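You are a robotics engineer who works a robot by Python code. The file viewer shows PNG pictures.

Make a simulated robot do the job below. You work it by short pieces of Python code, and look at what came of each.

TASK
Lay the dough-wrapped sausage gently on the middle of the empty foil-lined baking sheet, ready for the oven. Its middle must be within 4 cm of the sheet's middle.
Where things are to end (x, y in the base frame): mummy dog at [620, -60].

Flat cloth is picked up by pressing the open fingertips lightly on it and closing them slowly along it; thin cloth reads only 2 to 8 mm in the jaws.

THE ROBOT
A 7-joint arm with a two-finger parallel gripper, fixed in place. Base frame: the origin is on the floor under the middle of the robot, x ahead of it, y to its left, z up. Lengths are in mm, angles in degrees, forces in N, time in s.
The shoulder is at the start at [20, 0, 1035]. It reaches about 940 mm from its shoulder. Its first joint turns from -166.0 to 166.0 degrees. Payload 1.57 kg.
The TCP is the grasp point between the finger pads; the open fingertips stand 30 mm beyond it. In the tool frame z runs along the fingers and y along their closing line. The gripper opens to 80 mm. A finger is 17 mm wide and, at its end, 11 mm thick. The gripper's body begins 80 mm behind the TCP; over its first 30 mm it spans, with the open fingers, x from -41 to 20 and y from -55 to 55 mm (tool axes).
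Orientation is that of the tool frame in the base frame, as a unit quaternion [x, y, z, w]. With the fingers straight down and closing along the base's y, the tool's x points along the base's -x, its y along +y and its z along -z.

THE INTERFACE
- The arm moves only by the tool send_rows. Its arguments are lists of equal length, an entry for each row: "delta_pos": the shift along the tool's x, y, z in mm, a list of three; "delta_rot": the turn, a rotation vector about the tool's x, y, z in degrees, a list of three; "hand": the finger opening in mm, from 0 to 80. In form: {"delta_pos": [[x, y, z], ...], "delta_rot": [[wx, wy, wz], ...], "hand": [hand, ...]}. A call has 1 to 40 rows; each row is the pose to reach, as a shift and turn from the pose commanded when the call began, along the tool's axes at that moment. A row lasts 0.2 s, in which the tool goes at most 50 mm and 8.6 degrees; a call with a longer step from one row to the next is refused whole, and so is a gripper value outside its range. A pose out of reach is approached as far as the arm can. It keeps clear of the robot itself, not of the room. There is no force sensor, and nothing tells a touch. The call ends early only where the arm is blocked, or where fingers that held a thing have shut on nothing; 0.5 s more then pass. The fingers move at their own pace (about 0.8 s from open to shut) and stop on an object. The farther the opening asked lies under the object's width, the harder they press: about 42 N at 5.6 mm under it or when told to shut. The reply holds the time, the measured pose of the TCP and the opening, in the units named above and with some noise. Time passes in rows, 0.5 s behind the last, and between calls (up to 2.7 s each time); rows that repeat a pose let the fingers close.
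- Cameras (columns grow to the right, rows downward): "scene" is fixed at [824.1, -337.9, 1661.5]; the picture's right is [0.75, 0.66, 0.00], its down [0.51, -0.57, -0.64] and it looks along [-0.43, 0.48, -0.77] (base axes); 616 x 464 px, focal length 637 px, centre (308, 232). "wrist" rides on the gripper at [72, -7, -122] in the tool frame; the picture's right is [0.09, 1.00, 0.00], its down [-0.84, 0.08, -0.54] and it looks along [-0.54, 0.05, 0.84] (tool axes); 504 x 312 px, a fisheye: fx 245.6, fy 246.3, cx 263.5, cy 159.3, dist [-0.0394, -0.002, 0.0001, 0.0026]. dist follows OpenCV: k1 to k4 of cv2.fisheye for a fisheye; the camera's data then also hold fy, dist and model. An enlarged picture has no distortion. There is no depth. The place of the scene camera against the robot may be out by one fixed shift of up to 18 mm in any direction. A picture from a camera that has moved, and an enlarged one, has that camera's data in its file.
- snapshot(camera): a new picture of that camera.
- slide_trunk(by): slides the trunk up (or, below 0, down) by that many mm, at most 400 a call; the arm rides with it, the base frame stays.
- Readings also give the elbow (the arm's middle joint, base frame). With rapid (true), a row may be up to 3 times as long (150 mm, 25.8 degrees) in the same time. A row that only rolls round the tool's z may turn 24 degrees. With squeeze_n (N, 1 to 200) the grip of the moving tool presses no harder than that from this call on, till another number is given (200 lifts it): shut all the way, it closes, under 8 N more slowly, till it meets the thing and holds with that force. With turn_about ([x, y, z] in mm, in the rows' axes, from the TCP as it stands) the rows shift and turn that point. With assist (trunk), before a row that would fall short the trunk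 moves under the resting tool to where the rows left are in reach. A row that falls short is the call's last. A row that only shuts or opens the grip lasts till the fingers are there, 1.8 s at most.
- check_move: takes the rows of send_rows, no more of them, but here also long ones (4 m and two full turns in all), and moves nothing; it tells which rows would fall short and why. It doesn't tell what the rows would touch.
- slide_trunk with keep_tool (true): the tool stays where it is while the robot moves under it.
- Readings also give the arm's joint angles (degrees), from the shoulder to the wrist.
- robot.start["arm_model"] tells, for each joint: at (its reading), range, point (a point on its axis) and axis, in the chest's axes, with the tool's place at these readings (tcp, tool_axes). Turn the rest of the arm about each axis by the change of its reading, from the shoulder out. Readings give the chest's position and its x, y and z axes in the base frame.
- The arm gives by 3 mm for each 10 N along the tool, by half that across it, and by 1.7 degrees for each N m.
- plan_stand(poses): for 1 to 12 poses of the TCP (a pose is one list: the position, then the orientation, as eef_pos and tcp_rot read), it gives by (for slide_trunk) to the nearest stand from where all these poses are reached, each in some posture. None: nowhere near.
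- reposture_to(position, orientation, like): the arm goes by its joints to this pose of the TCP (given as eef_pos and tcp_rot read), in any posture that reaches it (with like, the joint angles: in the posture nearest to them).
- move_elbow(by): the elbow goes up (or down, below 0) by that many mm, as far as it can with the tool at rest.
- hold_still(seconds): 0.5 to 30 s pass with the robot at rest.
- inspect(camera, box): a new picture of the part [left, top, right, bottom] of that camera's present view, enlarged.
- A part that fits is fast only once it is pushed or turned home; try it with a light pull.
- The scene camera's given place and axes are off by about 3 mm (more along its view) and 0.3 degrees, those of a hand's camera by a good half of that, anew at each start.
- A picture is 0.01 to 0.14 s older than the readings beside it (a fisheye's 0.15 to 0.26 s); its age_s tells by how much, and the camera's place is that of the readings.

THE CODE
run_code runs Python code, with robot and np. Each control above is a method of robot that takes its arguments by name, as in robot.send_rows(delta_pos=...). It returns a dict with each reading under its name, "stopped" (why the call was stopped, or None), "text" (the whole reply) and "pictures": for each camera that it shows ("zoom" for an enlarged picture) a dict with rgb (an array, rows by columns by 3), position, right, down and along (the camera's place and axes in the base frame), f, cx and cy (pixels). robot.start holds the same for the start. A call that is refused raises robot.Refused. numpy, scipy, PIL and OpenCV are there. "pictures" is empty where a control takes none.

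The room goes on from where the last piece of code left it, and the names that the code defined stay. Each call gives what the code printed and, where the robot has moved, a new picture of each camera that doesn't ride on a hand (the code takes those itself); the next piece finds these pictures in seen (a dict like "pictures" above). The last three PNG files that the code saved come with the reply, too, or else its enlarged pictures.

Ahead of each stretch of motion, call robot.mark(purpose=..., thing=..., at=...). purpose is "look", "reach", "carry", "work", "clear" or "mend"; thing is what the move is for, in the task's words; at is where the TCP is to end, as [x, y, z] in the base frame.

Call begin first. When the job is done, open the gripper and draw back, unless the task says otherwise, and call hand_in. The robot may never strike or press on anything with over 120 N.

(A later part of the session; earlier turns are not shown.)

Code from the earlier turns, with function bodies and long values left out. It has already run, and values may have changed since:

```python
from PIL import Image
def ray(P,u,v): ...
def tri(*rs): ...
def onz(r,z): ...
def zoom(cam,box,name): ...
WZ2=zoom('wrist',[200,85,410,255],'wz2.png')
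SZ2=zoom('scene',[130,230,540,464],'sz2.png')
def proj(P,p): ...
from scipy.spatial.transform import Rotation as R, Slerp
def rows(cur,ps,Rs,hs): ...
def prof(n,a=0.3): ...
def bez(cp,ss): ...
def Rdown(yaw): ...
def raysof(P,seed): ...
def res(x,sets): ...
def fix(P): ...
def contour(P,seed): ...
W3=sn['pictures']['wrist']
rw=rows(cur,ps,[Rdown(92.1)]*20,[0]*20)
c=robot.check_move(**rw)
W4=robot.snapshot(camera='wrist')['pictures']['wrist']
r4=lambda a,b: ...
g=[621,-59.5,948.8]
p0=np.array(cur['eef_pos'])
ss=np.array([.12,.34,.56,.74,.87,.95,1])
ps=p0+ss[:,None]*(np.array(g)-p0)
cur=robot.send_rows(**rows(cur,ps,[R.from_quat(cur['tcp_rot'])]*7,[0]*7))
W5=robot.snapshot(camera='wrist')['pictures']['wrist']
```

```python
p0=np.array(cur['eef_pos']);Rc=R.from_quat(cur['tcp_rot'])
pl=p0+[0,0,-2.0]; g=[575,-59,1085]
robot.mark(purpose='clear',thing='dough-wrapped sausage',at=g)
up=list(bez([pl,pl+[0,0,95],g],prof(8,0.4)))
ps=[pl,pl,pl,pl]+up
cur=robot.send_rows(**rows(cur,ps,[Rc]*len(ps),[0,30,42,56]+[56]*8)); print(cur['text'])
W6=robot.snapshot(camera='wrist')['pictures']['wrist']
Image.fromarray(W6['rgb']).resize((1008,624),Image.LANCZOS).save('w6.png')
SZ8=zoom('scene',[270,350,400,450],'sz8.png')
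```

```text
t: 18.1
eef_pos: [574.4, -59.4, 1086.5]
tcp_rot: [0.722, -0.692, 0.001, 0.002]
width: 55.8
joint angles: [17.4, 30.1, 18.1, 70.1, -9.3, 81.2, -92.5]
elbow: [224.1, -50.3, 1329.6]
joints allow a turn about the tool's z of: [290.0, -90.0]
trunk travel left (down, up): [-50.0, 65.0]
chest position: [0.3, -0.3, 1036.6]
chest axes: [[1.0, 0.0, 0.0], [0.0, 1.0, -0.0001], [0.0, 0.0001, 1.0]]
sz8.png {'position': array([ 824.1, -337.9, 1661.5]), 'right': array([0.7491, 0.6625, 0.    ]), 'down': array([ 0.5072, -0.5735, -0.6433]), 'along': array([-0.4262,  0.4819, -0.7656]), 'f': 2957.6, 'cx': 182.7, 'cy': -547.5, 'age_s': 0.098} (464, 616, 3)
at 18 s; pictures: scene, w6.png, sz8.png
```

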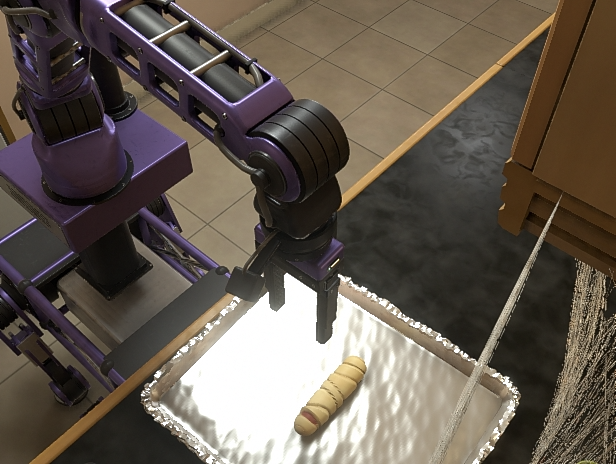

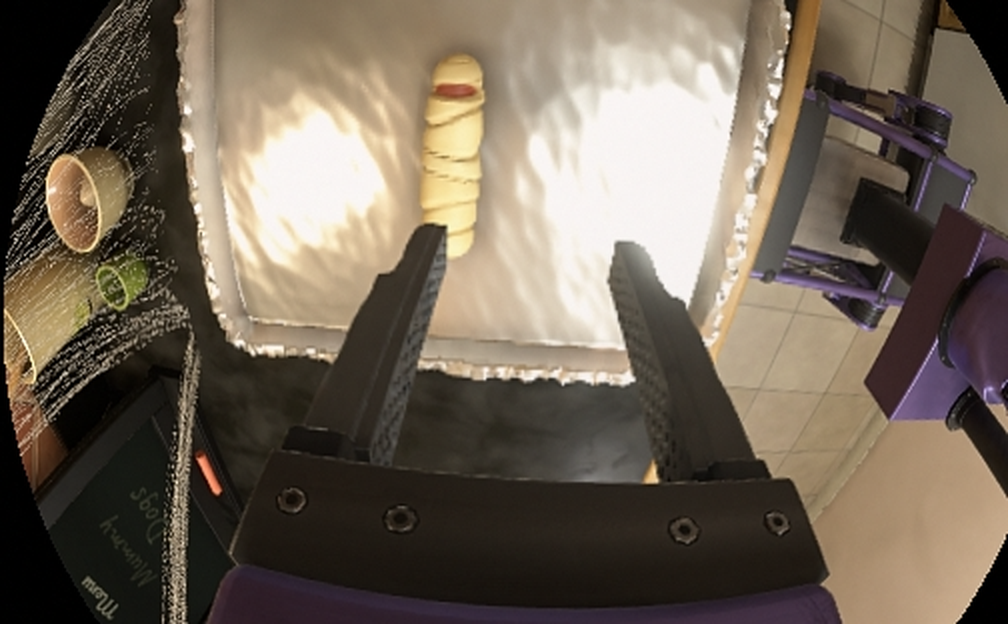

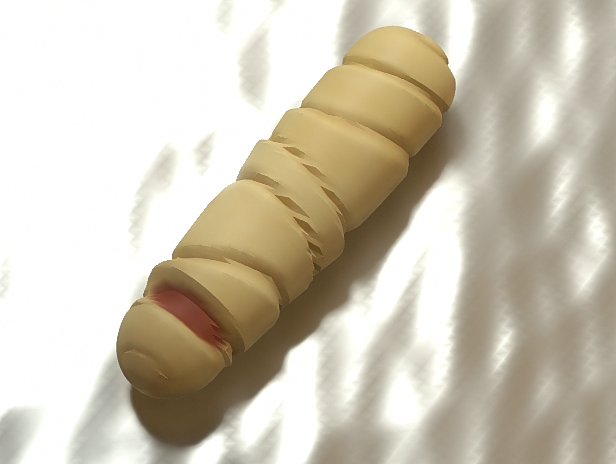

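```python
a,b=onz(ray(fix(SZ8),170,343),931),onz(ray(fix(SZ8),399,80),931); print('scene',(a+b)/2)
a,b=onz(ray(W6,462/2,54/2),931),onz(ray(W6,452/2,258/2),931); print('wrist',(a+b)/2)
```

```text
scene [619.55 -56.25 931.  ]
wrist [618.   -56.25 931.  ]
at 18 s; pictures: none, as the robot has not moved
```

Request:
hand_in()

```text
Handed in.
```

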